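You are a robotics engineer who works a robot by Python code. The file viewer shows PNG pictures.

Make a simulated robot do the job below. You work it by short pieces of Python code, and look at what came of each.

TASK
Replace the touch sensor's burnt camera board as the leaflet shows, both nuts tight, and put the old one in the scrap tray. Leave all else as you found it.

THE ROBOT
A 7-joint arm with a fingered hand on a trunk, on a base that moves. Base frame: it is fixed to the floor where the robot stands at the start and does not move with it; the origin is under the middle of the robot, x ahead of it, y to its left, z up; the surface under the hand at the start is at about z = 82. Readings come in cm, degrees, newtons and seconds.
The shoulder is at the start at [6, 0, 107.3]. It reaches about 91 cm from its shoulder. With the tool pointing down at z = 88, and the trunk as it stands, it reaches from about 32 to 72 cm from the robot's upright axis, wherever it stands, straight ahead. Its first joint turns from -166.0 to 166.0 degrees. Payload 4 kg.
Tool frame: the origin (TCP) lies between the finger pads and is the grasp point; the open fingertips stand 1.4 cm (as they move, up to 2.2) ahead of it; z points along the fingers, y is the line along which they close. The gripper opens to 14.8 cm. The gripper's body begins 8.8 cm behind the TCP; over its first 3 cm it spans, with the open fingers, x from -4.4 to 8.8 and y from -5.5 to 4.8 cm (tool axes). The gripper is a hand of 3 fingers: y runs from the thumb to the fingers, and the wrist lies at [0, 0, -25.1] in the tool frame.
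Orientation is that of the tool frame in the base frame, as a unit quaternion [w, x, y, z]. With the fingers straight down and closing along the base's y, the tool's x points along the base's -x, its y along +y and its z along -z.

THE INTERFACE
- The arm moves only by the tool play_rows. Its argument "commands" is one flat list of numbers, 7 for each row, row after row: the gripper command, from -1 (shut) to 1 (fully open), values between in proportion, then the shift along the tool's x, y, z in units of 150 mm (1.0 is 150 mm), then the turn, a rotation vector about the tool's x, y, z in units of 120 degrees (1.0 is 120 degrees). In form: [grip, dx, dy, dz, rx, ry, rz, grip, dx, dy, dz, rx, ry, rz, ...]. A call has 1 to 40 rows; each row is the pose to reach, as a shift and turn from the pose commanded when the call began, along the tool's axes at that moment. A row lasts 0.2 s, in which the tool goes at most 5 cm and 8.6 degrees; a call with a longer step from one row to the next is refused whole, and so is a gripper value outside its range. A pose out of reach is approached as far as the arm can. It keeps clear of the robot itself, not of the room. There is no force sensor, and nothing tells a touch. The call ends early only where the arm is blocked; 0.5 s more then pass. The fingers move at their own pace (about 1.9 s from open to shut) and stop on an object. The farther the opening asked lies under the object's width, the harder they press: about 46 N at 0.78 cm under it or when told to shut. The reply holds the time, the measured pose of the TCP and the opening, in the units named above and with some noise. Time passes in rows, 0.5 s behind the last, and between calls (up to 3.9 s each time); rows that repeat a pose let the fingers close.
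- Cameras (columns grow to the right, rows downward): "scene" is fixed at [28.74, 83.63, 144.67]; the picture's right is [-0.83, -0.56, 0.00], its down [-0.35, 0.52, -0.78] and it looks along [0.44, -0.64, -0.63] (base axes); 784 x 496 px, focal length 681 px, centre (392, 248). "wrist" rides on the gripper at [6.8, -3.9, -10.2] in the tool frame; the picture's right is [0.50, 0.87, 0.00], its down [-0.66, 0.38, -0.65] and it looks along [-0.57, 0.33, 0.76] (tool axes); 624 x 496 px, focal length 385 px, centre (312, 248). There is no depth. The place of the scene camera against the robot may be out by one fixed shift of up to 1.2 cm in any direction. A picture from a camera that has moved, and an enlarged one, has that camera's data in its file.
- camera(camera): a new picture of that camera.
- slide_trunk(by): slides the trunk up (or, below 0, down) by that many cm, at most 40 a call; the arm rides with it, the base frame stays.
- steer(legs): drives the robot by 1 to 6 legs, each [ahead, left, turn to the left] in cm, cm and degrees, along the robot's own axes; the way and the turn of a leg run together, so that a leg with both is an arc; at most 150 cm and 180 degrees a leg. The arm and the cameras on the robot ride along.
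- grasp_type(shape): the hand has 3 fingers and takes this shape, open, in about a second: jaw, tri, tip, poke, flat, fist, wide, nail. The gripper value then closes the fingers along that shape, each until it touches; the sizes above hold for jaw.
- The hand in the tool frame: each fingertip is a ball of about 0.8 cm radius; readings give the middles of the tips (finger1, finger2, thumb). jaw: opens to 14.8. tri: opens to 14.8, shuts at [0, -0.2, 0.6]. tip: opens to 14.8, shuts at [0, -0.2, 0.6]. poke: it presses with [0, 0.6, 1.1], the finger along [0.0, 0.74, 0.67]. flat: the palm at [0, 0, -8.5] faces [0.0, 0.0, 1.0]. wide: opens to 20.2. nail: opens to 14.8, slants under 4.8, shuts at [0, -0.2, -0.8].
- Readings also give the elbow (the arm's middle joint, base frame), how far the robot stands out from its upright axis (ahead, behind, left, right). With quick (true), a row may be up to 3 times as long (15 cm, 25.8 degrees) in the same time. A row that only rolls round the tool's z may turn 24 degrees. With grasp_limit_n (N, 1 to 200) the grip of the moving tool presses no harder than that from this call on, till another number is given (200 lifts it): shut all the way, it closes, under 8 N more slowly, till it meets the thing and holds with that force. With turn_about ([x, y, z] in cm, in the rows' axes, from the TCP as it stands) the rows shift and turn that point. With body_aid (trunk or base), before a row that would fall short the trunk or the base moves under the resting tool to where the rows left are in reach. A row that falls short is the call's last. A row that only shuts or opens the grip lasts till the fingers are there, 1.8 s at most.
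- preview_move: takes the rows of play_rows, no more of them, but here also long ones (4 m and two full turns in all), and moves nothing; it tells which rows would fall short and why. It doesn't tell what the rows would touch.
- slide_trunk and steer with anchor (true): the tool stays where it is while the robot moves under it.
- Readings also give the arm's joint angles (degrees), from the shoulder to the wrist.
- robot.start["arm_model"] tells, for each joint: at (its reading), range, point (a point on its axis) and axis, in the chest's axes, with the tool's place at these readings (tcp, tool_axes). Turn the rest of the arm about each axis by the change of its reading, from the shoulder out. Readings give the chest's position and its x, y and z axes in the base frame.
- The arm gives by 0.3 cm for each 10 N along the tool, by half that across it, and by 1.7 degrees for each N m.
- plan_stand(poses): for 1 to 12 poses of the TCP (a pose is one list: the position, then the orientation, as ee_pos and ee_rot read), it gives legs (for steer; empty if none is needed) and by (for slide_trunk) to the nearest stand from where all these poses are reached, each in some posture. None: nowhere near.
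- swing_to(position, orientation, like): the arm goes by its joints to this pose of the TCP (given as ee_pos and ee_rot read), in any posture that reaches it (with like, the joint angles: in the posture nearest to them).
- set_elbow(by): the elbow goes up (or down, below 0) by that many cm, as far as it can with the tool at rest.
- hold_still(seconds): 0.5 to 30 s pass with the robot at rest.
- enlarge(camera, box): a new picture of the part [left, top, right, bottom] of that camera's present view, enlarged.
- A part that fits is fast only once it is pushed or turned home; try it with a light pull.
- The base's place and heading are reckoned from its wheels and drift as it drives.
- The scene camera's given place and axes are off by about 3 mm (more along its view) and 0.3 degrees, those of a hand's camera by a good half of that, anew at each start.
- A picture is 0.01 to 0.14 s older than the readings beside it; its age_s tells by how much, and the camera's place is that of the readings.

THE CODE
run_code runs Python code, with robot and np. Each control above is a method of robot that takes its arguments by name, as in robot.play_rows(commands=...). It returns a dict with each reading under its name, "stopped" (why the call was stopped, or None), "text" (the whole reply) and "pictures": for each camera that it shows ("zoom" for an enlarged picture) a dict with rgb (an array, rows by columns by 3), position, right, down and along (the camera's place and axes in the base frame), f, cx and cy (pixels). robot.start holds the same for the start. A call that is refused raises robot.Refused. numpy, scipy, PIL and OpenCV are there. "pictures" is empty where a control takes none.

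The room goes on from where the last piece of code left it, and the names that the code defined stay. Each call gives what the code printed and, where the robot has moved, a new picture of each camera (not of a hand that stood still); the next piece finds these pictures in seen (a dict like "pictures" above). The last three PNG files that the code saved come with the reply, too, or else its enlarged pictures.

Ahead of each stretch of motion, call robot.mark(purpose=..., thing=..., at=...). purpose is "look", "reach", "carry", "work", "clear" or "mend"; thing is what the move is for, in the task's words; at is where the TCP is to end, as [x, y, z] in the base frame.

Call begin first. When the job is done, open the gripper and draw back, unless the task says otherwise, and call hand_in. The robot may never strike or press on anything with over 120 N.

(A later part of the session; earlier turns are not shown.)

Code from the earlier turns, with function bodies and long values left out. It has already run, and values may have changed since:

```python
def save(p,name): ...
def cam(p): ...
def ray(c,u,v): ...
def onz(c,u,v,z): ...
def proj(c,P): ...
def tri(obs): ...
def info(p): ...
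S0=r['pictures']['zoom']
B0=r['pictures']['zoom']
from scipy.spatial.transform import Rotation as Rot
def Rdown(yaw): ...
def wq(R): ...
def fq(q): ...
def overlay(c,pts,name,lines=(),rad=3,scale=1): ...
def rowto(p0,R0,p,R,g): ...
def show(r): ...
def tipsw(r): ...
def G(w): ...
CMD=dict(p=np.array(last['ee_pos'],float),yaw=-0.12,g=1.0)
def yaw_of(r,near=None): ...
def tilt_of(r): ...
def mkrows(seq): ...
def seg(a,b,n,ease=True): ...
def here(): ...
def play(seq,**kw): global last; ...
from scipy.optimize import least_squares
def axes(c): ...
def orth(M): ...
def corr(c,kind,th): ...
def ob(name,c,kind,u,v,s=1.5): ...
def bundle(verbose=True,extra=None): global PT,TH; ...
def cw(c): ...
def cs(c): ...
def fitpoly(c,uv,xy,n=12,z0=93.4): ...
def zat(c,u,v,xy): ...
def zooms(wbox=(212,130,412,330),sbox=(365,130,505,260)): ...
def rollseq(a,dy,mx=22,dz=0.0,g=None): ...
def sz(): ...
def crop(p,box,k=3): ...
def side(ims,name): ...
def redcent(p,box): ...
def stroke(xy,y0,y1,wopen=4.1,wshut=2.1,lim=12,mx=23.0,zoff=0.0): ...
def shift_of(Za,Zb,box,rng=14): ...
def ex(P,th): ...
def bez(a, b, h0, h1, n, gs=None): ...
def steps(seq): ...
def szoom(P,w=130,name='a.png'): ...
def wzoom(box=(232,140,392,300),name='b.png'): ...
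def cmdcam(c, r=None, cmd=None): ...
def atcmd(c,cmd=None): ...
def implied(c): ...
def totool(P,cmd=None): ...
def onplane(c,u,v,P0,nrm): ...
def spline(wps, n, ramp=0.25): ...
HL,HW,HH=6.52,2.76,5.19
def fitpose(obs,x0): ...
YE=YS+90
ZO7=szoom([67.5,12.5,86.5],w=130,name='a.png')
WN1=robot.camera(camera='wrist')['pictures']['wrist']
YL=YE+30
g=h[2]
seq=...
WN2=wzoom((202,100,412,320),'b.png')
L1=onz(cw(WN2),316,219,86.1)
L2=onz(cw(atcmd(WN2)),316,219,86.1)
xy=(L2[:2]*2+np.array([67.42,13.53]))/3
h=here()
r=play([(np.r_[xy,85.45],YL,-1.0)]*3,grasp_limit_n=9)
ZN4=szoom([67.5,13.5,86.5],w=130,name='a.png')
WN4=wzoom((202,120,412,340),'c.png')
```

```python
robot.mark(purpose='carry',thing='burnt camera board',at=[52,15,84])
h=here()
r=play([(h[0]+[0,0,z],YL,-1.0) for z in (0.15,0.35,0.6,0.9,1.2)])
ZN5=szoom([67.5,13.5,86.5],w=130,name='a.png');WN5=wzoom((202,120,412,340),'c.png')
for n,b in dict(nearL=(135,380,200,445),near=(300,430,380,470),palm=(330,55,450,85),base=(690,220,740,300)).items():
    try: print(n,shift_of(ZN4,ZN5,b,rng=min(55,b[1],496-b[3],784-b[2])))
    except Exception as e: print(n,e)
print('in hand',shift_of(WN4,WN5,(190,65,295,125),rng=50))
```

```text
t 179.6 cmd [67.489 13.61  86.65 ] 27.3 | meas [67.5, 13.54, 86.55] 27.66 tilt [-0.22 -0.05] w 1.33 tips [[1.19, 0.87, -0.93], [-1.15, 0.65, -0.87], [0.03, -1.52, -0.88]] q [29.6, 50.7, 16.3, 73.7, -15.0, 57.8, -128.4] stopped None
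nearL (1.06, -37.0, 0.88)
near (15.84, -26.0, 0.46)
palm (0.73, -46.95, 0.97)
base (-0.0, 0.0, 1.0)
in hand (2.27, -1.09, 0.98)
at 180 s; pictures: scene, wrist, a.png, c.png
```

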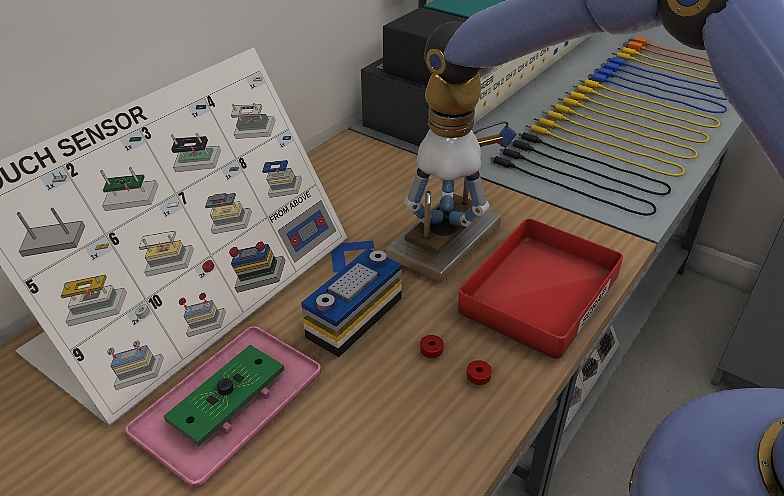

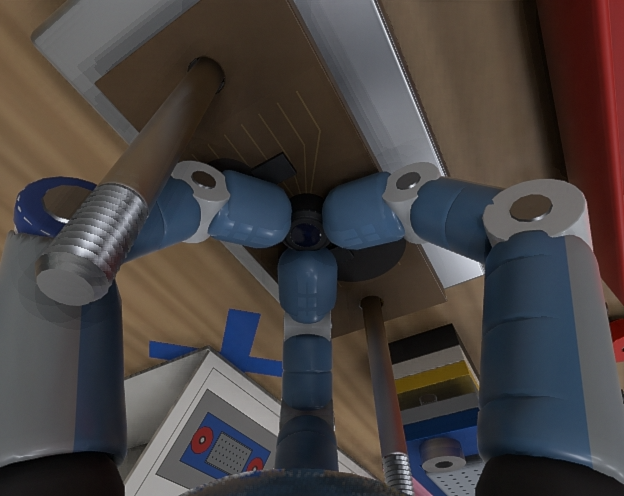

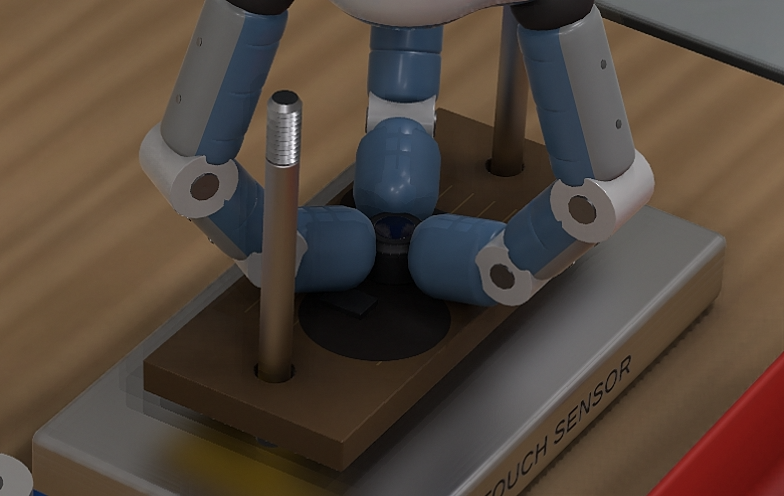

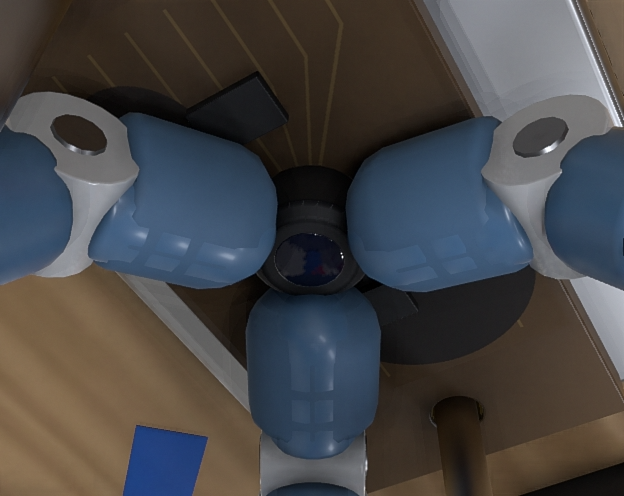

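```python
h=here()
r=play(seg(h,(np.array([67.46,13.58,96.0]),YL,-1.0),12))
WN6=wzoom((202,120,412,340),'c.png');print('in hand',shift_of(WN4,WN6,(190,65,295,125),rng=50))
ZN6=szoom([67.5,13.5,86.5],w=130,name=None);print('base',shift_of(ZN4,ZN6,(690,220,740,300)))
ZT=robot.enlarge(camera='scene',box=[440,205,640,365])['pictures']['zoom'];save(ZT,'a.png')
ZN7=szoom([67.5,13.5,93],w=170,name='b.png')
```

```text
t 182.3 cmd [67.46 13.58 96.  ] 27.3 | meas [67.53, 13.71, 95.87] 27.66 tilt [-0.11 -0.03] w 1.31 tips [[1.27, 0.88, -0.84], [-1.11, 0.82, -0.82], [0.0, -1.42, -0.93]] q [30.1, 44.0, 17.9, 68.9, -13.4, 69.2, -129.6] stopped None
in hand (7.61, 1.23, 0.95)
base (-0.03, 0.01, 1.0)
at 182 s; pictures: scene, wrist, c.png, a.png, b.png
```

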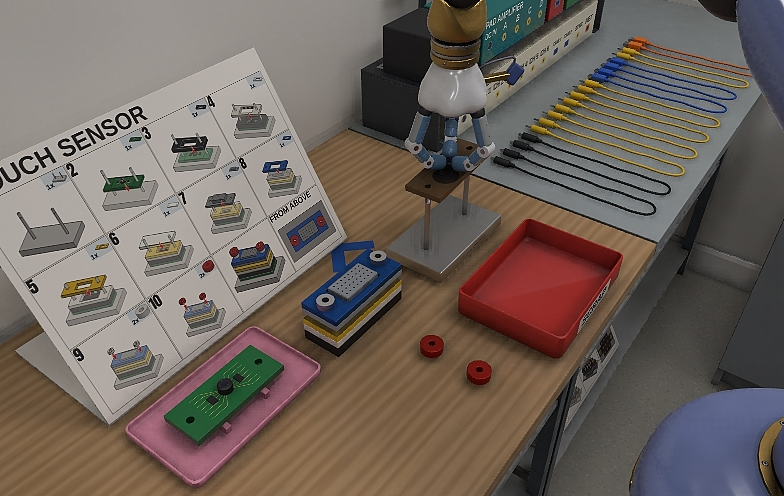

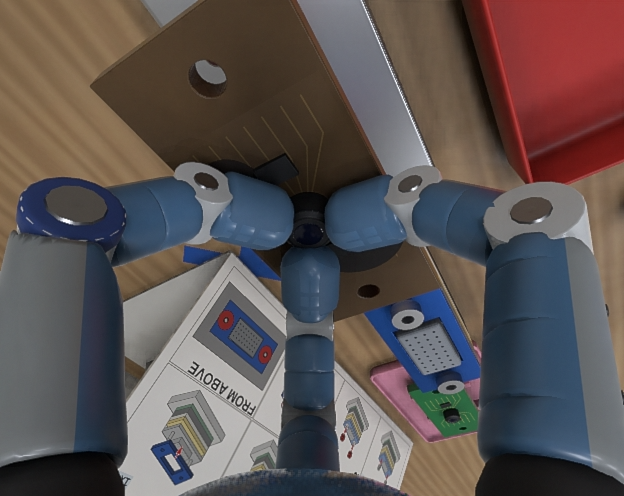

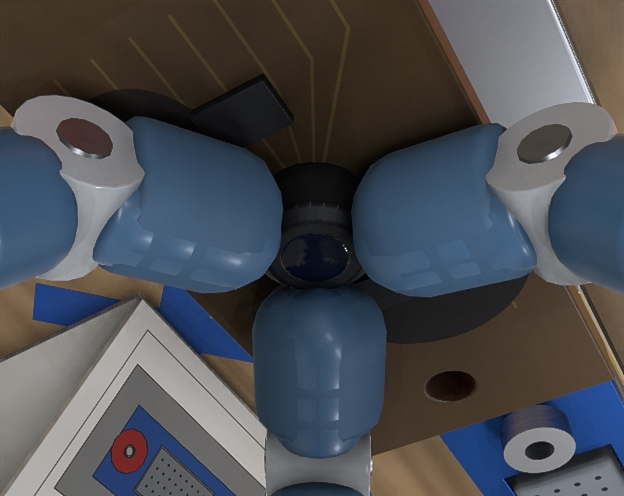

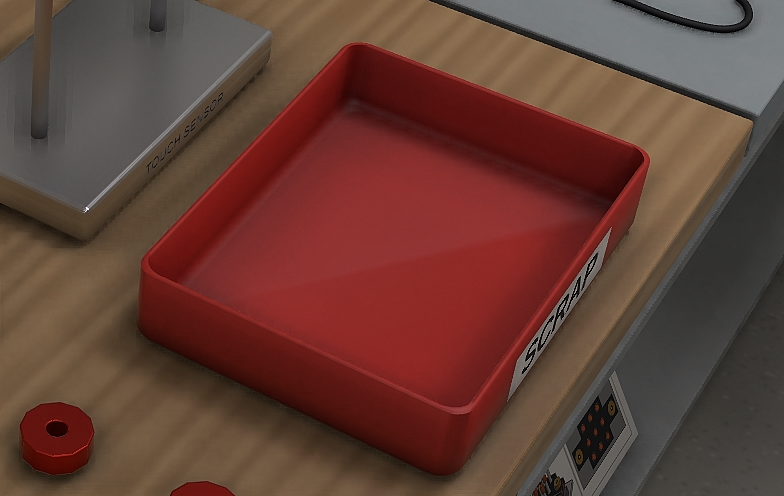

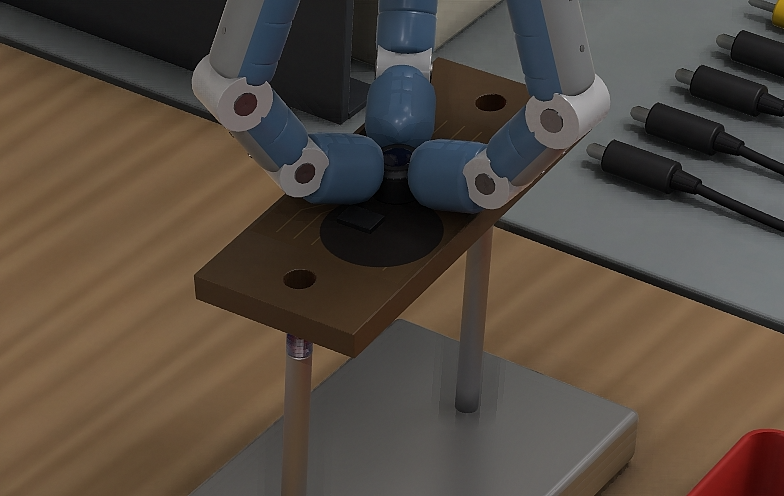

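```python
s=cs(ZN7);c=cw(atcmd(seen['wrist']))
x,e=fitpose([(s,'++',195,278,1),(s,'-+',355,333,1),(s,'+-',436,57,1),(s,'h+',299,279,1),(s,'h-',489,102,1),(c,'+-',91,85,1),(c,'h-',208,77,1),(c,'h+',369,291,1)],[67.5,13.5,95.5,0,0,-2.5]);print(x,e)
s=cs(ZT);P=onz(s,139,333,82.0);print(P,'rim z',zat(s,141,265,P))
zr=zat(s,141,265,P);Q=np.array([onz(s,u,v,zr) for u,v in [(141,265),(352,42),(650,155),(462,413)]]);print(Q,Q.mean(0))
print('floor corner z',zat(s,348,100,onz(s,352,46,zr)))
```

```text
[67.495 13.566 95.208 -5.288  3.213 -2.869] 2.72
[58.46  25.497 82.   ] rim z 85.8865914675585
[[58.589 25.561 85.887]
 [57.988  6.44  85.887]
 [43.483  6.889 85.887]
 [44.228 26.096 85.887]] [51.072 16.246 85.887]
floor corner z 82.70824273690107
at 182 s; pictures: none, as the robot has not moved
```

```python
TR=np.array([51.3,16.2])
robot.mark(purpose='carry',thing='burnt camera board',at=[TR[0],TR[1],84.0])
h=here();g=-1.0
seq=[(h[0]+[0,0,0.4],YL,g),(h[0]+[0,0,1.0],YL,g)]
seq+=spline([seq[-1],(h[0]+[-0.6,0,1.8],YL,g),((61,14.6,97.7),YL,g),((53,16,95.5),YL,g),((51.3,16.2,90),YL,g),((51.3,16.2,85.6),YL,g)],16,0.25)
seq+=[(np.r_[TR,z],YL,g) for z in (85.1,84.65,84.3,84.05)]
steps(seq);print([p.round(1).tolist() for p,_,_ in seq])
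r=play(seq)
ZT2=robot.enlarge(camera='scene',box=[440,205,640,365])['pictures']['zoom'];save(ZT2,'a.png')
```

```text
rows 22 max step 1.85 max turn 0.0
[[67.5, 13.6, 96.4], [67.5, 13.6, 97.0], [67.1, 13.6, 97.3], [66.2, 13.7, 97.5], [64.8, 13.9, 97.6], [63.0, 14.2, 97.6], [61.2, 14.6, 97.4], [59.4, 14.9, 97.1], [57.6, 15.2, 96.6], [55.9, 15.5, 95.9], [54.4, 15.7, 94.9], [53.1, 15.9, 93.6], [52.3, 16.1, 92.0], [51.7, 16.1, 90.2], [51.4, 16.2, 88.4], [51.3, 16.2, 87.0], [51.3, 16.2, 86.1], [51.3, 16.2, 85.6], [51.3, 16.2, 85.1], [51.3, 16.2, 84.6], [51.3, 16.2, 84.3], [51.3, 16.2, 84.0]]
t 187.2 cmd [51.3  16.2  84.05] 27.3 | meas [51.25, 16.3, 83.93] 27.43 tilt [-0.11 -0.03] w 1.3 tips [[1.27, 0.88, -0.84], [-1.15, 0.92, -0.76], [0.0, -1.42, -0.93]] q [36.3, 31.8, 14.2, 116.2, -13.7, 33.7, -130.1] stopped None
at 187 s; pictures: scene, wrist, a.png
```

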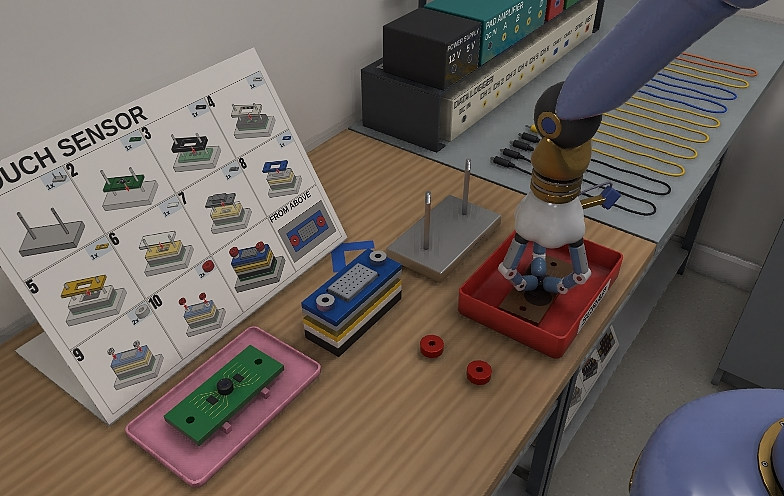

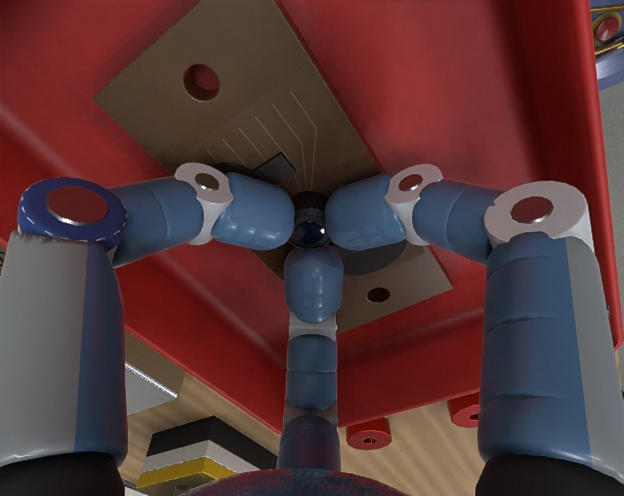

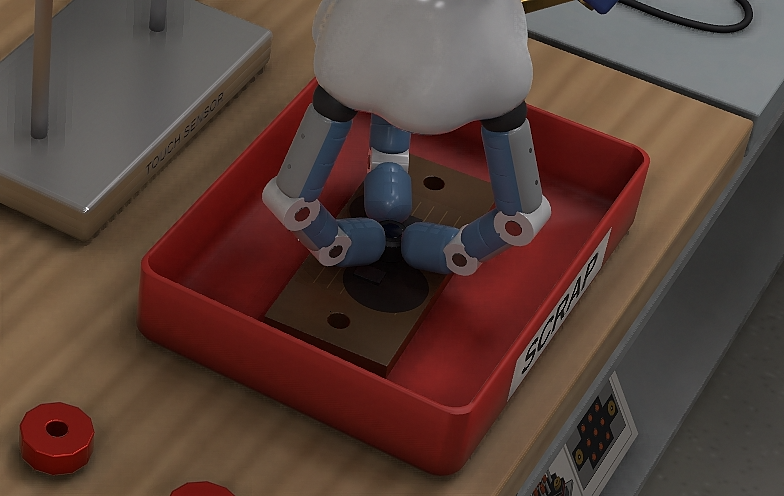

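```python
robot.mark(purpose='clear',thing='burnt camera board',at=[52,18,91])
h=here();g=G(3.0)
r=play([(h[0],YL,g),(h[0]+[0,0,0.8],YL,g),(h[0]+[0,0,2.5],YL,g),(h[0]+[0.1,0.3,4.6],YL-2,g),(h[0]+[0.4,1.0,6.3],YL-5,g),(h[0]+[0.8,1.9,7.2],YL-8,g)])
NC=np.array([73.09,53.08]);NU=np.array([0.0423,0.9991]);GN=NC-2.85*NU;YN=-2.65
robot.mark(purpose='reach',thing='new camera board',at=[GN[0],GN[1],84.5])
r=robot.grasp_type(shape='jaw');CMD['g']=1.0
WS1=robot.camera(camera='wrist')['pictures']['wrist']
h=here();g=G(8.8)
seq=spline([h,((56,26,93.5),14,G(12)),((63,41,94),5,g),((72,49.6,92),YN,g),((GN[0],GN[1],88.0),YN,g)],15,0.25)
steps(seq);print([p.round(1).tolist() for p,_,_ in seq])
r=play(seq+[seq[-1]])
WB1=robot.camera(camera='wrist')['pictures']['wrist'];CMDB1=dict(CMD)
ZB1=szoom([73,52,85.5],w=190,name='a.png')
ZS1=szoom([67.5,13.5,89],w=150,name='b.png')
```

```text
t 189.7 cmd [52.1  18.1  91.25] 19.3 | meas [51.92, 18.02, 91.39] 19.81 tilt [-0.11 -0.02] w 2.92 tips [[1.92, 1.23, -0.82], [-1.97, 1.18, -0.77], [0.02, -2.29, -0.79]] q [35.5, 22.6, 16.2, 114.5, -8.7, 44.1, -124.0] stopped None
rows 15 max step 3.39 max turn 2.0
[[52.5, 18.8, 91.5], [53.2, 20.3, 91.8], [54.3, 22.6, 92.3], [55.8, 25.6, 92.8], [57.3, 28.6, 93.2], [58.8, 31.6, 93.4], [60.5, 34.5, 93.5], [62.2, 37.4, 93.5], [64.1, 40.2, 93.3], [66.1, 42.9, 93.0], [68.2, 45.5, 92.5], [70.4, 47.9, 91.5], [71.9, 49.4, 90.1], [72.7, 50.0, 88.8], [73.0, 50.2, 88.0]]
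t 194.1 cmd [72.969 50.233 88.   ] -2.6 | meas [72.79, 50.45, 87.72] -2.18 tilt [-0.11  0.12] w 8.81 tips [[4.58, 2.59, 0.54], [-4.51, 2.49, 0.6], [-0.01, -5.2, 0.63]] q [-9.7, 57.7, 14.1, 56.5, -12.8, 67.2, -65.2] stopped None
at 194 s; pictures: scene, wrist, a.png, b.png
```

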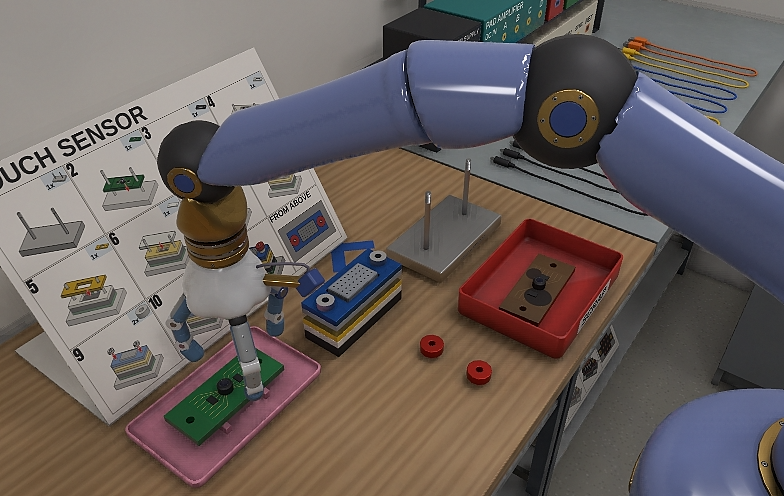

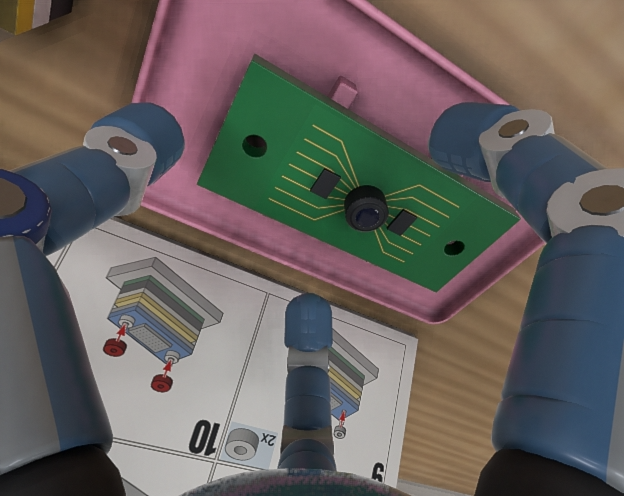

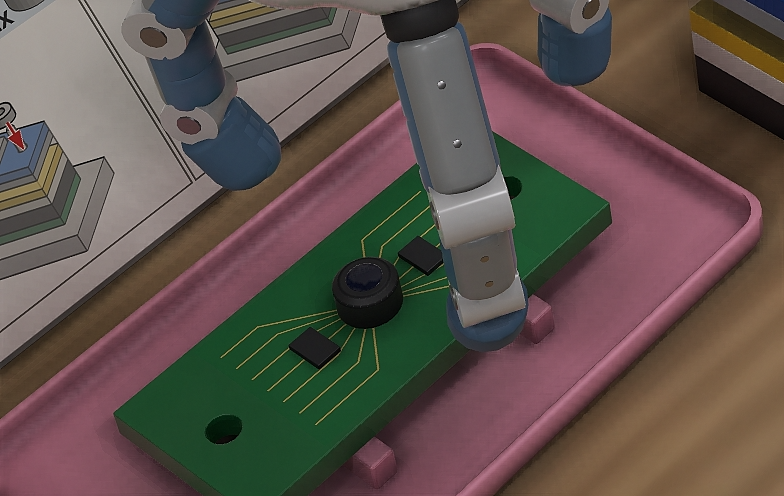

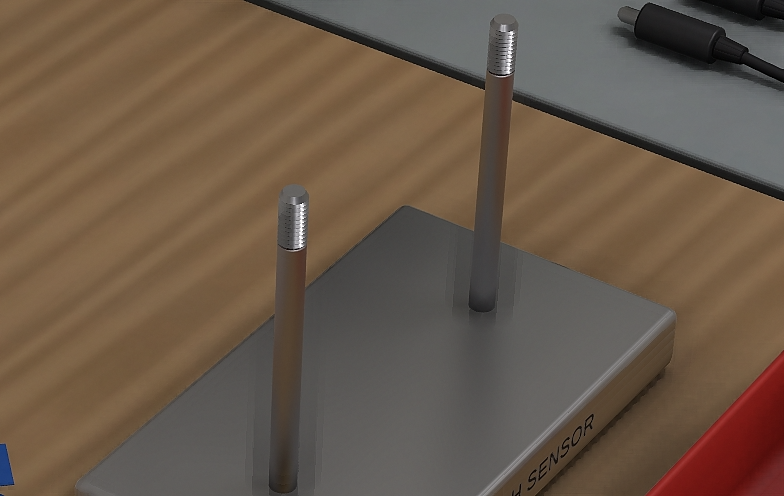

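```python
WB1a=wzoom((180,40,380,200),'a.png');WB1b=wzoom((380,170,560,310),'b.png');print(implied(WB1))
```

```text
(array([72.868, 50.506, 87.851]), -2.35, array([-0.197,  0.072]))
at 194 s; pictures: a.png, b.png
```

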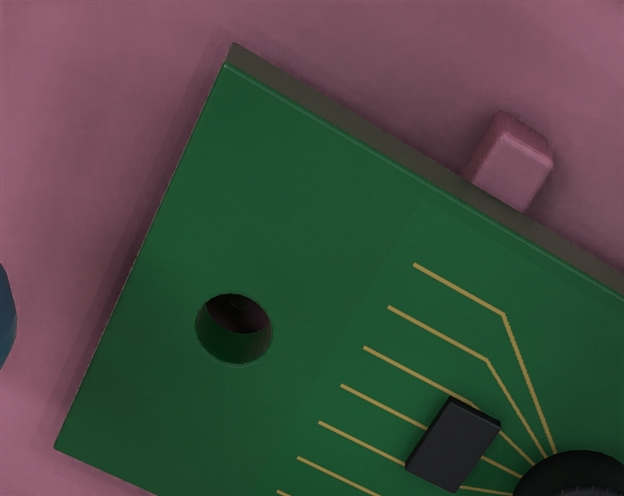

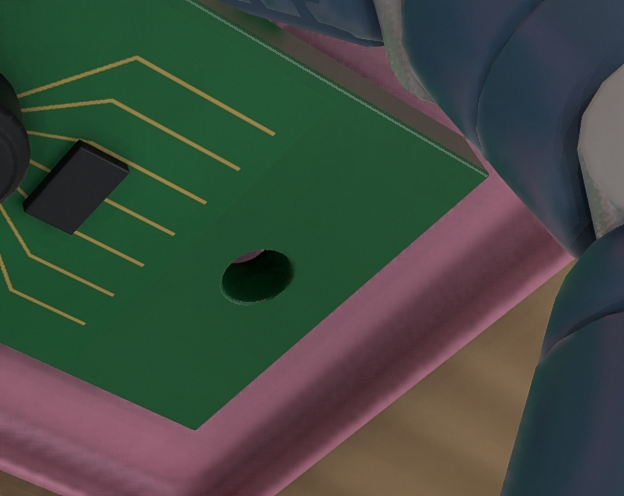

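```python
def obsB(f): 
    a,b=f(WB1a),f(WB1b)
    return [(a,'--',224,65,1),(a,'+-',54,446,1),(a,'h-',234,329,1),(b,'-+',488,177,1),(b,'++',196,430,1),(b,'h+',258,277,1)]
print('reading',fitpose(obsB(cw),[73,53,84.3,0,0,-2.5]))
print('command',fitpose(obsB(lambda c:cw(atcmd(c))),[73,53,84.3,0,0,-2.5]))
def fdim(x):
    R=Rot.from_rotvec(x[3:6],degrees=True);hl,hw,t=x[6:]
    F={'--':(-hw,-hl,0),'+-':(hw,-hl,0),'++':(hw,hl,0),'-+':(-hw,hl,0),'h-':(0,-HH,0),'h+':(0,HH,0),'b':(-hw,-hl,-t)}
    return np.concatenate([proj(c,x[:3]+R.apply(F[n]))-[u,v] for c,n,u,v,s in obsB(cw)+[(cw(WB1a),'b',233,43,1)]])
s_=least_squares(fdim,[73,53,84.3,0,0,-2.5,6.5,2.7,0.9]);print(s_.x,np.abs(s_.fun).max())
a=cw(WB1a);z=s_.x[2]
print('hole dia',np.linalg.norm(onz(a,195,326,z)-onz(a,273,332,z)),'rib',onz(a,505,135,z-.87),onz(a,552,165,z-.87),'floor',zat(a,500,111,onz(a,505,135,z-.87)))
print('scene',fitpose([(cs(B0),'+-',496,40,1),(cs(B0),'--',635,125,1),(cs(B0),'-+',281,440,1),(cs(B0),'++',138,335,1),(cs(B0),'h-',530,110,1),(cs(B0),'h+',248,351,1)],[73,53,84.3,0,0,-2.5]))
```

```text
reading (array([73.206, 53.391, 84.202,  0.375,  0.409, -2.454]), np.float64(2.45))
command (array([73.335, 53.111, 84.348,  0.308,  0.21 , -2.75 ]), np.float64(2.45))
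[73.215 53.417 84.179  0.058  0.011 -2.602  6.562  2.745  0.877] 0.42695165846924965
hole dia 0.9678743389854275 rib [69.612 50.236 83.309] [69.652 50.918 83.309] floor 82.38440265438251
scene (array([73.042, 53.114, 84.389,  0.304, -0.336, -2.191]), np.float64(1.02))
at 194 s; pictures: none, as the robot has not moved
```

```python
HL,HW=6.562,2.745
FEAT={'--':(-HW,-HL,0),'+-':(HW,-HL,0),'++':(HW,HL,0),'-+':(-HW,HL,0),'h-':(0,-HH,0),'h+':(0,HH,0)}
NC=np.array([73.28,53.22]);GN=NC-2.95*NU;YN=-2.8
robot.mark(purpose='reach',thing='new camera board',at=[GN[0],GN[1],84.4])
h=here();b=(np.r_[GN,84.42],YN,h[2])
r=play(seg(h,b,6)+[b,(b[0],YN,G(4.8)),(b[0],YN,G(4.8))],grasp_limit_n=12)
WB2=robot.camera(camera='wrist')['pictures']['wrist'];ZB2=szoom([73,52,85],w=150,name='a.png')
```

```text
t 197.0 cmd [73.155 50.273 84.42 ] -2.8 | meas [72.96, 50.43, 84.28] -2.18 tilt [0.   0.11] w 6.03 tips [[3.25, 1.9, 0.46], [-3.2, 1.85, 0.44], [0.01, -3.66, 0.52]] q [-9.8, 60.9, 13.7, 56.7, -13.2, 63.8, -65.1] stopped None
at 197 s; pictures: scene, wrist, a.png
```

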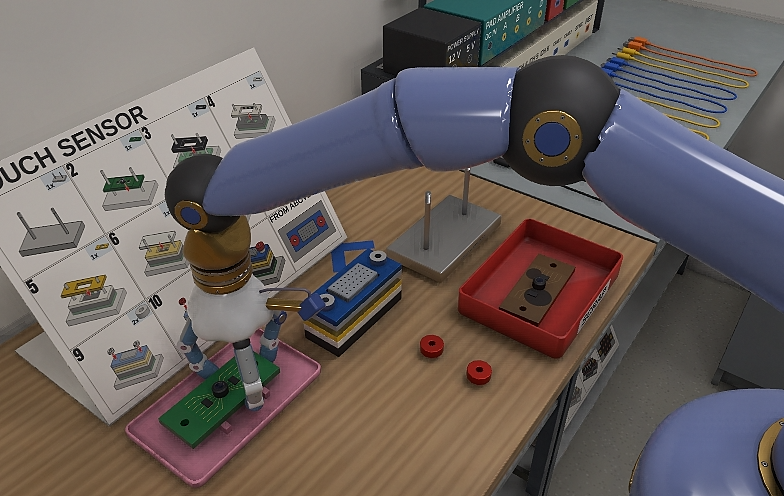

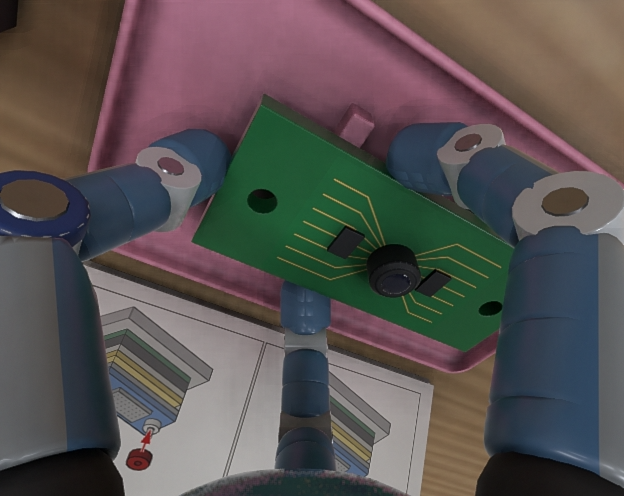

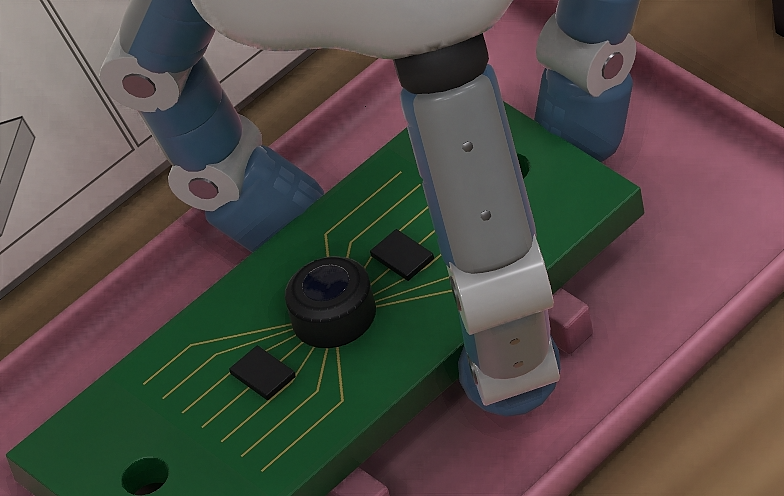

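```python
robot.mark(purpose='carry',thing='new camera board',at=[67.3,10.2,85.65])
h=here()
r=play([(h[0]+[0,0,z],YN,h[2]) for z in (0.25,0.7,1.4,2.3,3.0)])
WB3=robot.camera(camera='wrist')['pictures']['wrist'];CMDB3=dict(CMD)
WB3a=wzoom((180,85,380,255),'a.png');WB3b=wzoom((380,240,540,360),'b.png')
print(shift_of(WB2,WB3,(240,180,285,222)),shift_of(WB2,WB3,(365,240,425,300)),shift_of(WB2,WB3,(440,295,500,345)))
```

```text
t 198.4 cmd [73.155 50.273 87.42 ] -2.8 | meas [73.12, 50.42, 87.35] -2.64 tilt [-0.11  0.12] w 6.08 tips [[3.25, 1.9, 0.46], [-3.25, 1.84, 0.53], [0.01, -3.66, 0.52]] q [-9.9, 58.5, 13.9, 55.9, -12.9, 66.9, -64.8] stopped None
(1.53, 1.44, 0.91) (1.78, -0.03, 0.97) (1.14, -1.12, 0.87)
at 198 s; pictures: scene, wrist, a.png, b.png
```

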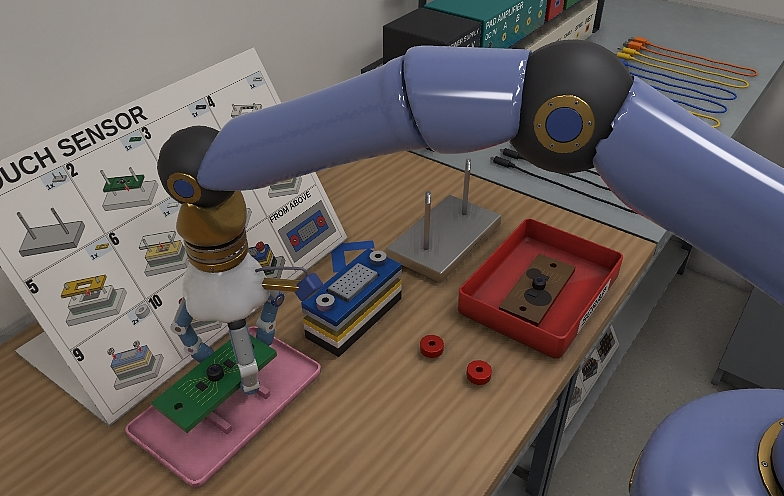

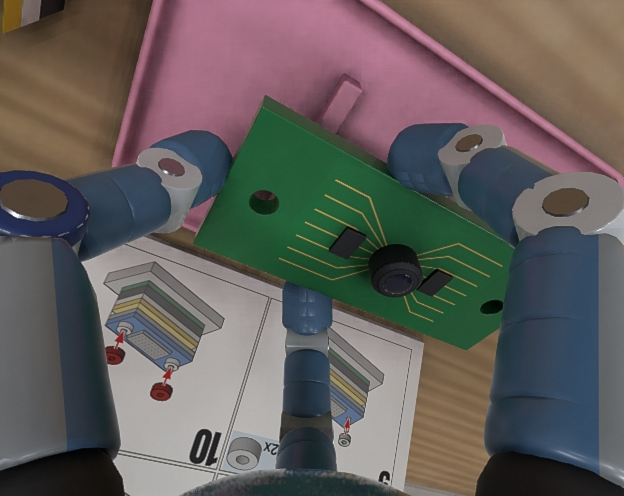

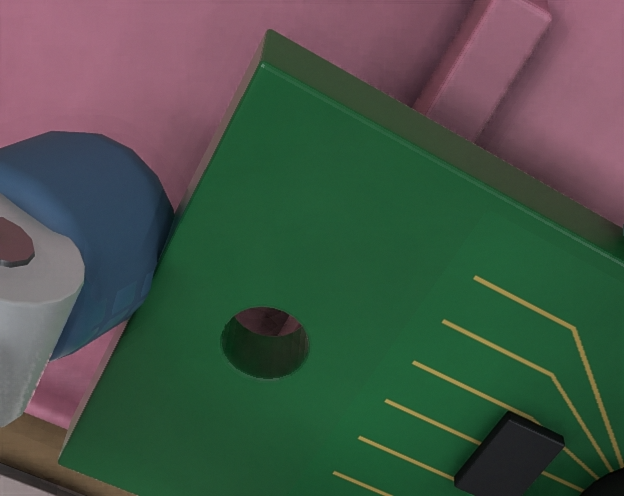

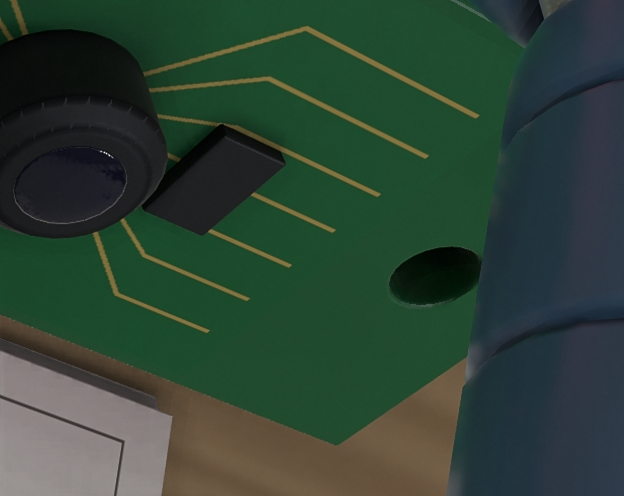

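```python
xb=s_.x;Rb=Rot.from_rotvec(xb[3:6],degrees=True)
def loc(c,u,v): return tuple(Rb.inv().apply(onplane(c,u,v,xb[:3],Rb.apply([0,0,1]))-xb[:3]))
FEAT['t+']=loc(cw(WB1b),274,134);FEAT['t-']=loc(cw(WB1a),414,264);FEAT['k+']=loc(cw(WB1b),84,324);print(FEAT['t+'],FEAT['t-'],FEAT['k+'])
C0=dict(p=np.zeros(3),yaw=0.0)
a,b=cw(atcmd(WB3a,C0)),cw(atcmd(WB3b,C0))
xh,e=fitpose([(a,'--',261,64,1),(a,'+-',59,462,1),(a,'h-',265,343,1),(a,'t-',474,277,1),(b,'++',338,445,1),(b,'h+',436,276,1),(b,'t+',478,116,1),(b,'k+',209,331,1)],[0,3.3,0,0,0,0]);print('in hand',xh,e)
Rh=Rot.from_rotvec(xh[3:],degrees=True)
HA=xh[:3]+Rh.apply([0,-HH,-0.877]);HB=xh[:3]+Rh.apply([0,HH,-0.877]);print('hole bottoms',HA,HB)
# studs seen from the end-grip yaw
for n,c,cm,pts in [('WN1',WN1,dict(p=np.array([67.25,10.38,88.2]),yaw=YE),[(212,350,93.75),(260,152,85.1),(463,256,85.1)])]:
    for f in (cw(c),cw(atcmd(c,cm))): print(n,[onz(f,*p) for p in pts])
s=cs(ZS1);print('scene tips',onz(s,294,191,93.75),onz(s,504,20,93.75))
s=cs(S0);print('scene tips at start',onz(s,291,255,93.75),onz(s,533,56,93.75))
```

```text
(np.float64(-1.8595917171816645), np.float64(3.691125690083438), np.float64(-2.5010752537761865e-15)) (np.float64(-1.85262518544814), np.float64(-3.665937950468775), np.float64(8.278994582646737e-15)) (np.float64(1.8840065426464836), np.float64(3.6908751431875255), np.float64(5.774068067224592e-15))
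in hand [ 0.086  3.596 -0.135 -1.043 -0.017 -0.695] 1.7
hole bottoms [ 0.024 -1.608 -0.918] [ 0.15   8.769 -1.107]
WN1 [array([67.099,  8.327, 93.75 ]), array([67.175,  8.425, 85.1  ]), array([67.755, 18.607, 85.1  ])]
WN1 [array([67.308,  8.258, 93.75 ]), array([67.202,  8.319, 85.1  ]), array([67.756, 18.666, 85.1  ])]
scene tips [67.734 18.622 93.75 ] [67.294  8.329 93.75 ]
scene tips at start [67.728 18.635 93.75 ] [67.331  8.281 93.75 ]
at 198 s; pictures: none, as the robot has not moved
```

```python
SA=np.array([67.28,8.30,93.75]);SB=np.array([67.73,18.66,93.75])
YI=-1.85;GI=SA[:2]-Rot.from_euler('z',YI,degrees=True).apply(HA)[:2];print(GI)
h=here();g=h[2]
seq=spline([h,((73,49.5,93),YN,g),((71.5,40,97.5),YN,g),((68.3,20,98),YI,g),((GI[0],GI[1]+0.5,97.8),YI,g),((GI[0],GI[1],96.2),YI,g)],20,0.22)
seq+=[(np.r_[GI,95.75],YI,g),(np.r_[GI,95.45],YI,g),(np.r_[GI,95.45],YI,g)]
steps(seq);print([p.round(1).tolist() for p,_,_ in seq])
r=play(seq)
WI1=robot.camera(camera='wrist')['pictures']['wrist'];print(implied(WI1))
WI1a=wzoom((180,85,380,255),'a.png');WI1b=wzoom((380,240,540,360),None)
ZI1=szoom([67.5,14.5,94.5],w=130,name='b.png')
```

```text
[67.308  9.908]
rows 23 max step 2.78 max turn 0.1
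[[73.1, 50.2, 88.0], [73.1, 49.9, 89.2], [73.0, 49.1, 90.9], [72.7, 47.6, 92.7], [72.3, 45.3, 94.3], [71.9, 42.8, 95.4], [71.5, 40.2, 96.2], [71.1, 37.5, 96.8], [70.7, 34.8, 97.2], [70.2, 32.0, 97.5], [69.8, 29.3, 97.6], [69.4, 26.5, 97.8], [69.0, 23.8, 97.8], [68.6, 21.0, 97.9], [68.2, 18.3, 97.9], [67.9, 15.5, 97.8], [67.6, 13.1, 97.6], [67.4, 11.3, 97.2], [67.3, 10.2, 96.7], [67.3, 9.9, 96.2], [67.3, 9.9, 95.8], [67.3, 9.9, 95.4], [67.3, 9.9, 95.4]]
t 203.2 cmd [67.308  9.908 95.45 ] -1.9 | meas [67.41, 9.98, 95.3] -1.83 tilt [-0.11  0.  ] w 6.03 tips [[3.25, 2.07, 0.56], [-3.25, 1.84, 0.53], [-0.02, -3.47, 0.5]] q [30.5, 46.2, 13.0, 64.6, -10.0, 70.3, -106.0] stopped None
(array([67.461, 10.056, 95.33 ]), -1.87, array([-0.068, -0.026]))
at 203 s; pictures: scene, wrist, a.png, b.png
```

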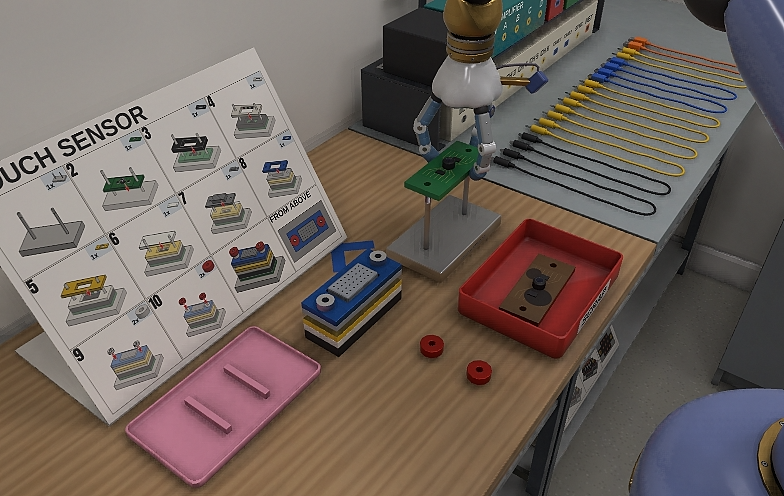

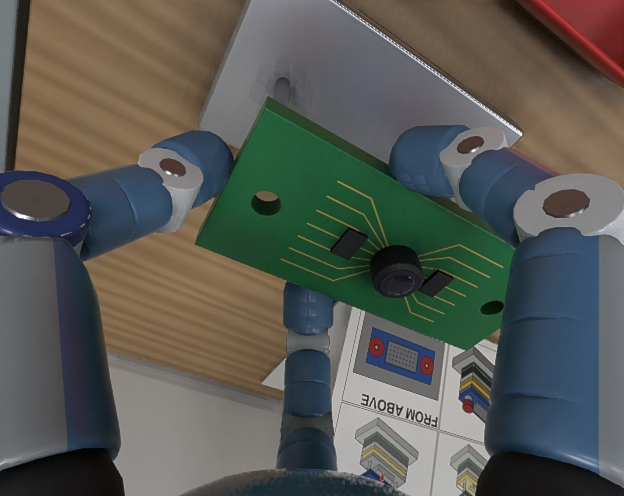

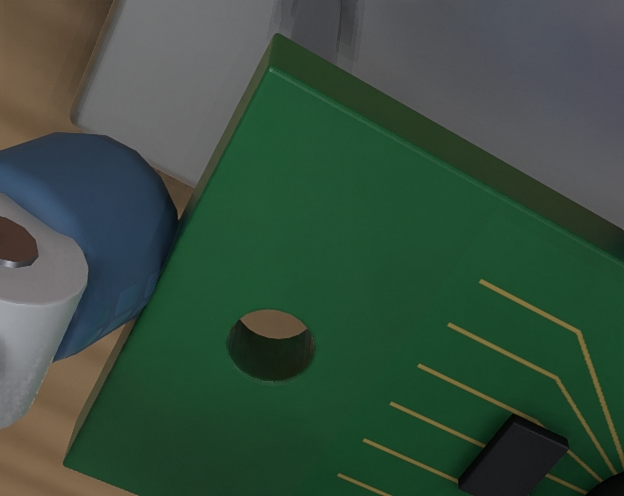

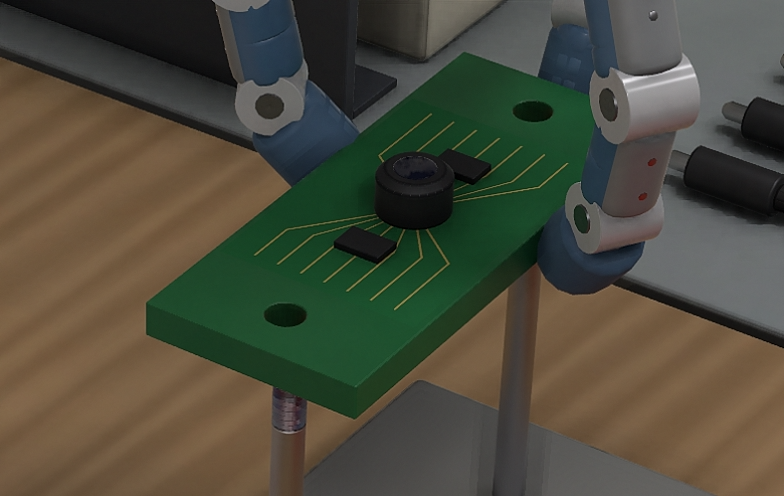

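```python
WI1c=wzoom((230,50,335,154),'a.png')
s=cs(ZI1);s2=cs(ZS1)
stA=onz(s2,504,20,93.75);stB=onz(s2,294,191,93.75)
for n,st_,uv,z in [('A',stA,(533,111),95.28),('B',stB,(285,315),95.09)]:
    P=onz(s,*uv,z);v=(st_-s['position'])[:2];v/=np.linalg.norm(v);rt=np.array([v[1],-v[0]])
    print(n,'hole-stud',(P-st_)[:2],'across',(P-st_)[:2]@rt,rt,'along',(P-st_)[:2]@v)
x,e=fitpose([(s,'+-',463,52,1),(s,'++',146,303,1),(s,'-+',356,387,1),(s,'h+',285,315,1),(s,'h-',533,111,1),(s,'t-',568,164,1),(s,'t+',395,309,1),(s,'k+',255,255,1)],[67.5,13.5,95.2,0,0,-2.5]);print(x,e)
overlay(s,[],'b.png',lines=[[stA-[0,0,9],stA+[0,0,1.53]],[stB-[0,0,9],stB+[0,0,1.34]]],scale=2)
```

```text
A hole-stud [0.065 0.114] across -0.10859632403729376 [-0.895 -0.446] along -0.07273078997934608
B hole-stud [0.09  0.186] across -0.17132620372093654 [-0.864 -0.504] along -0.11489631517598438
[67.457 13.863 95.363 -0.783 -0.077 -2.327] 2.22
at 203 s; pictures: a.png, b.png
```

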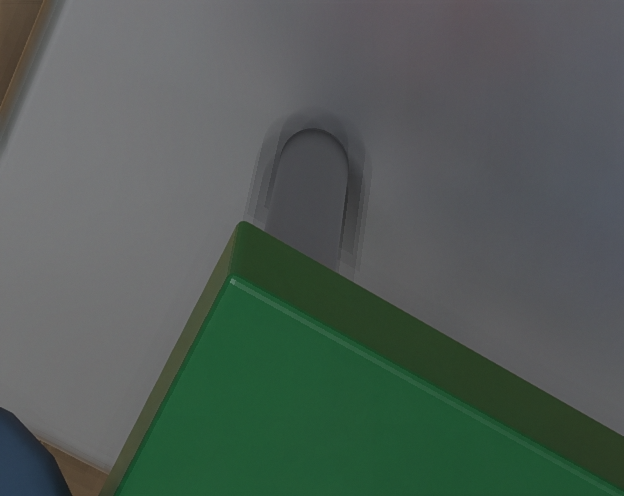

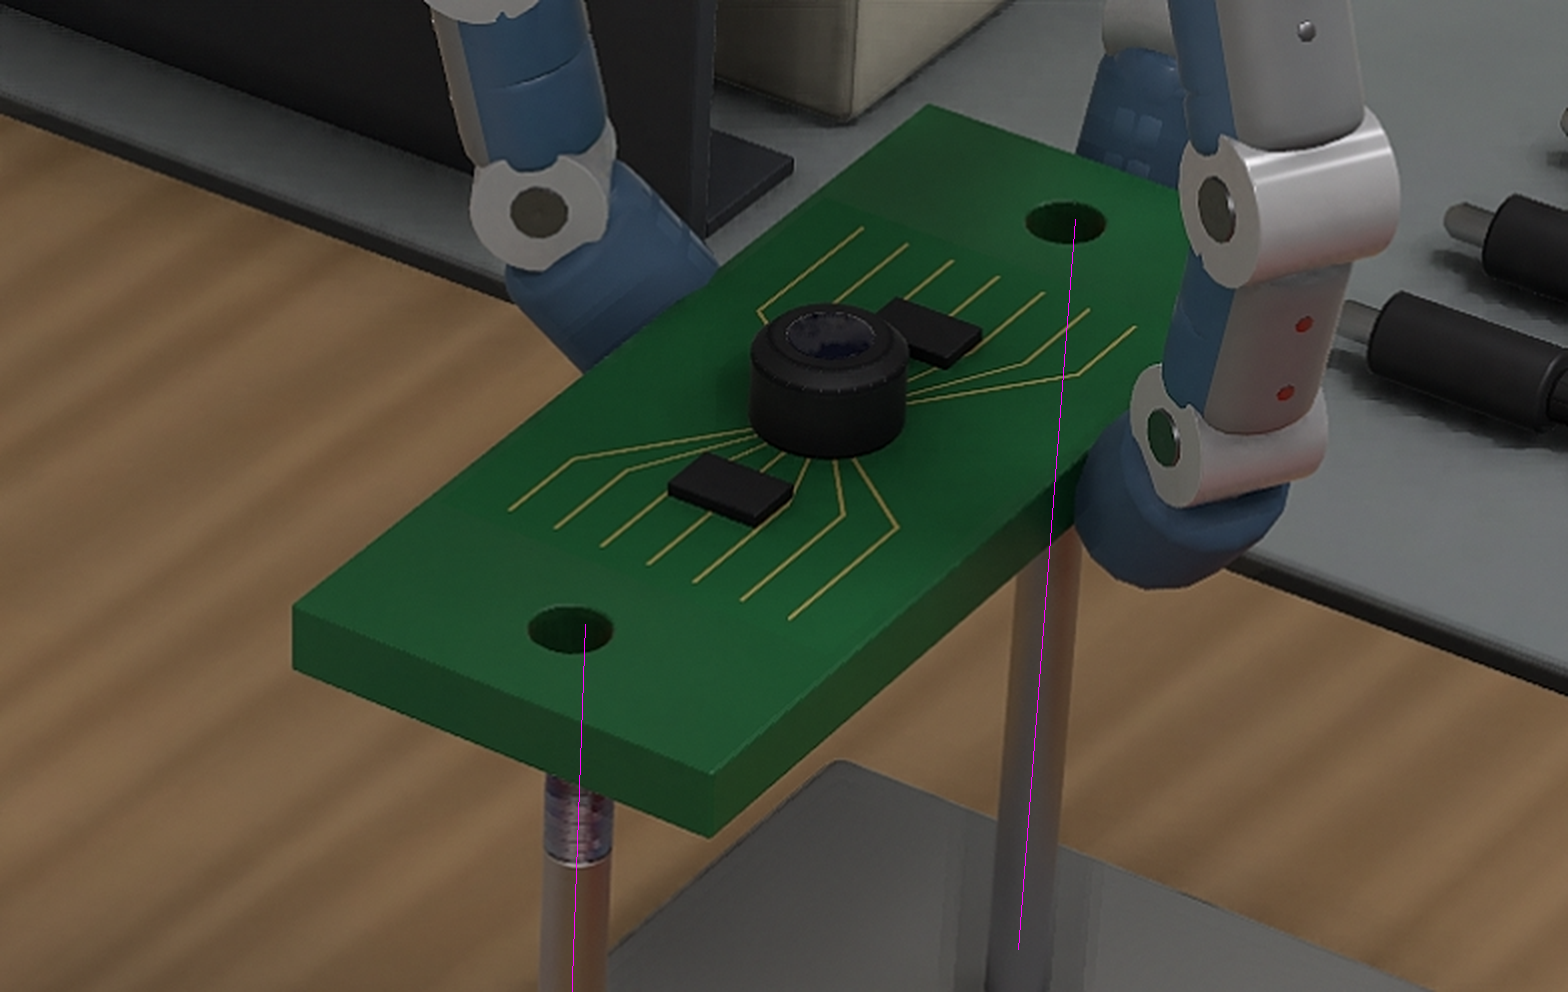

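```python
c=cw(WI1c);a=cw(WI1a)
foot=onz(c,311,160,84.22);hole=onz(a,271,345,implied(WI1)[0][2]-0.04)
v=(hole-a['position'])[:2];v/=np.linalg.norm(v);rw=np.array([-v[1],v[0]])
print(foot,hole,(hole-foot)[:2],'across',(hole-foot)[:2]@rw,rw)
d=np.linalg.solve(np.array([[-0.895,-0.446],rw]),[-0.109,(hole-foot)[:2]@rw]);print('hole A - stud A',d)
```

```text
[67.313  8.336 84.22 ] [67.42  8.53 95.29] [0.107 0.193] across 0.1563436870801981 [-0.276  0.961]
hole A - stud A [0.036 0.173]
at 203 s; pictures: none, as the robot has not moved
```

```python
GI=GI+[-0.08,-0.17];g=CMD['g']
r=play([(np.r_[GI,z],YI,g) for z in (95.3,95.15,94.95,94.7,94.45,94.15,93.85)])
WI2a=wzoom((180,85,380,255),'a.png');ZI2=szoom([67.5,14.5,94.5],w=130,name='b.png')
print(shift_of(WI1a,WI2a,(440,300,560,400)))
```

```text
t 205.0 cmd [67.228  9.738 93.85 ] -1.9 | meas [67.18, 9.65, 93.64] -1.83 tilt [-0.11  0.  ] w 6.03 tips [[3.25, 2.07, 0.56], [-3.29, 2.08, 0.48], [-0.02, -3.47, 0.5]] q [30.8, 47.0, 12.9, 66.1, -10.2, 68.0, -106.1] stopped None
(0.86, 1.08, 0.99)
at 205 s; pictures: scene, wrist, a.png, b.png
```

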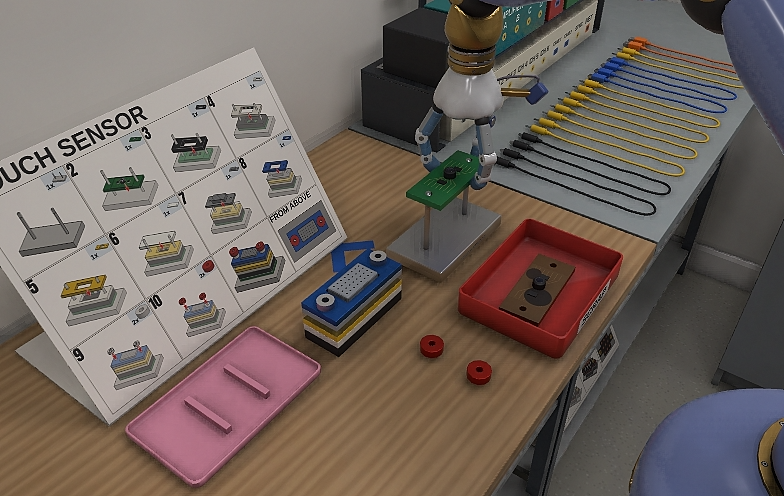

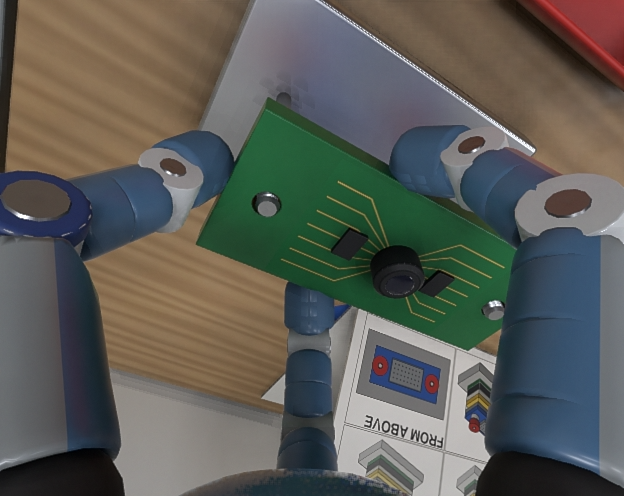

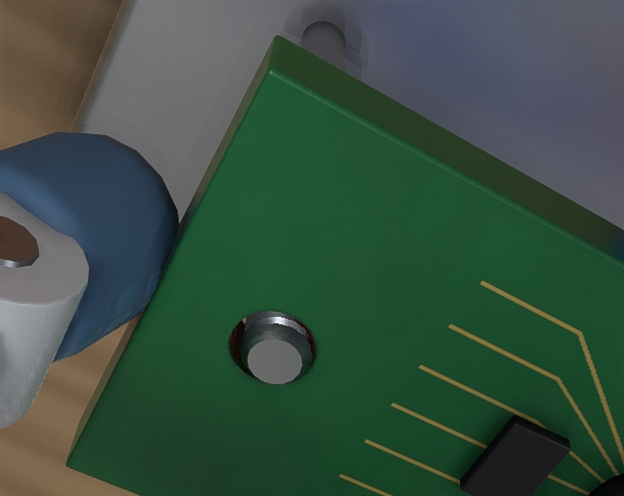

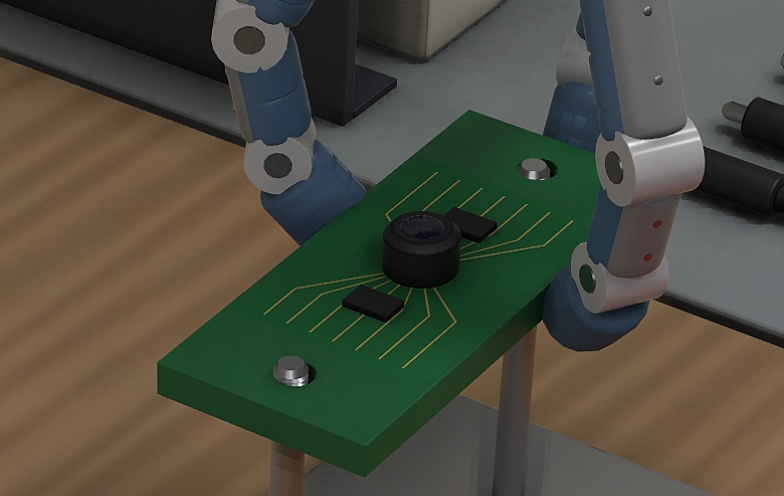

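```python
GI=GI+[0.06,0.03];h=here()
seq=seg((np.r_[GI,h[0][2]],YI,g),(np.r_[GI,86.1],YI,g),10)+[(np.r_[GI,85.85],YI,g),(np.r_[GI,85.72],YI,g)]
r=play(seq)
WI3a=wzoom((180,85,380,255),'a.png');ZI3=szoom([67.5,12.5,86.5],w=130,name='b.png')
print(shift_of(WI1a,WI3a,(440,300,560,400),rng=30),'base',shift_of(ZO7,ZI3,(650,240,710,320),rng=12))
```

```text
t 207.8 cmd [67.288  9.768 85.72 ] -1.9 | meas [67.32, 9.77, 85.8] -1.83 tilt [-0.11  0.  ] w 6.04 tips [[3.25, 2.07, 0.56], [-3.29, 2.08, 0.48], [-0.02, -3.47, 0.5]] q [30.5, 53.1, 12.0, 69.6, -11.3, 58.5, -105.2] stopped None
(4.35, 2.81, 0.99) base (0.04, 0.06, 1.0)
at 208 s; pictures: scene, wrist, a.png, b.png
```

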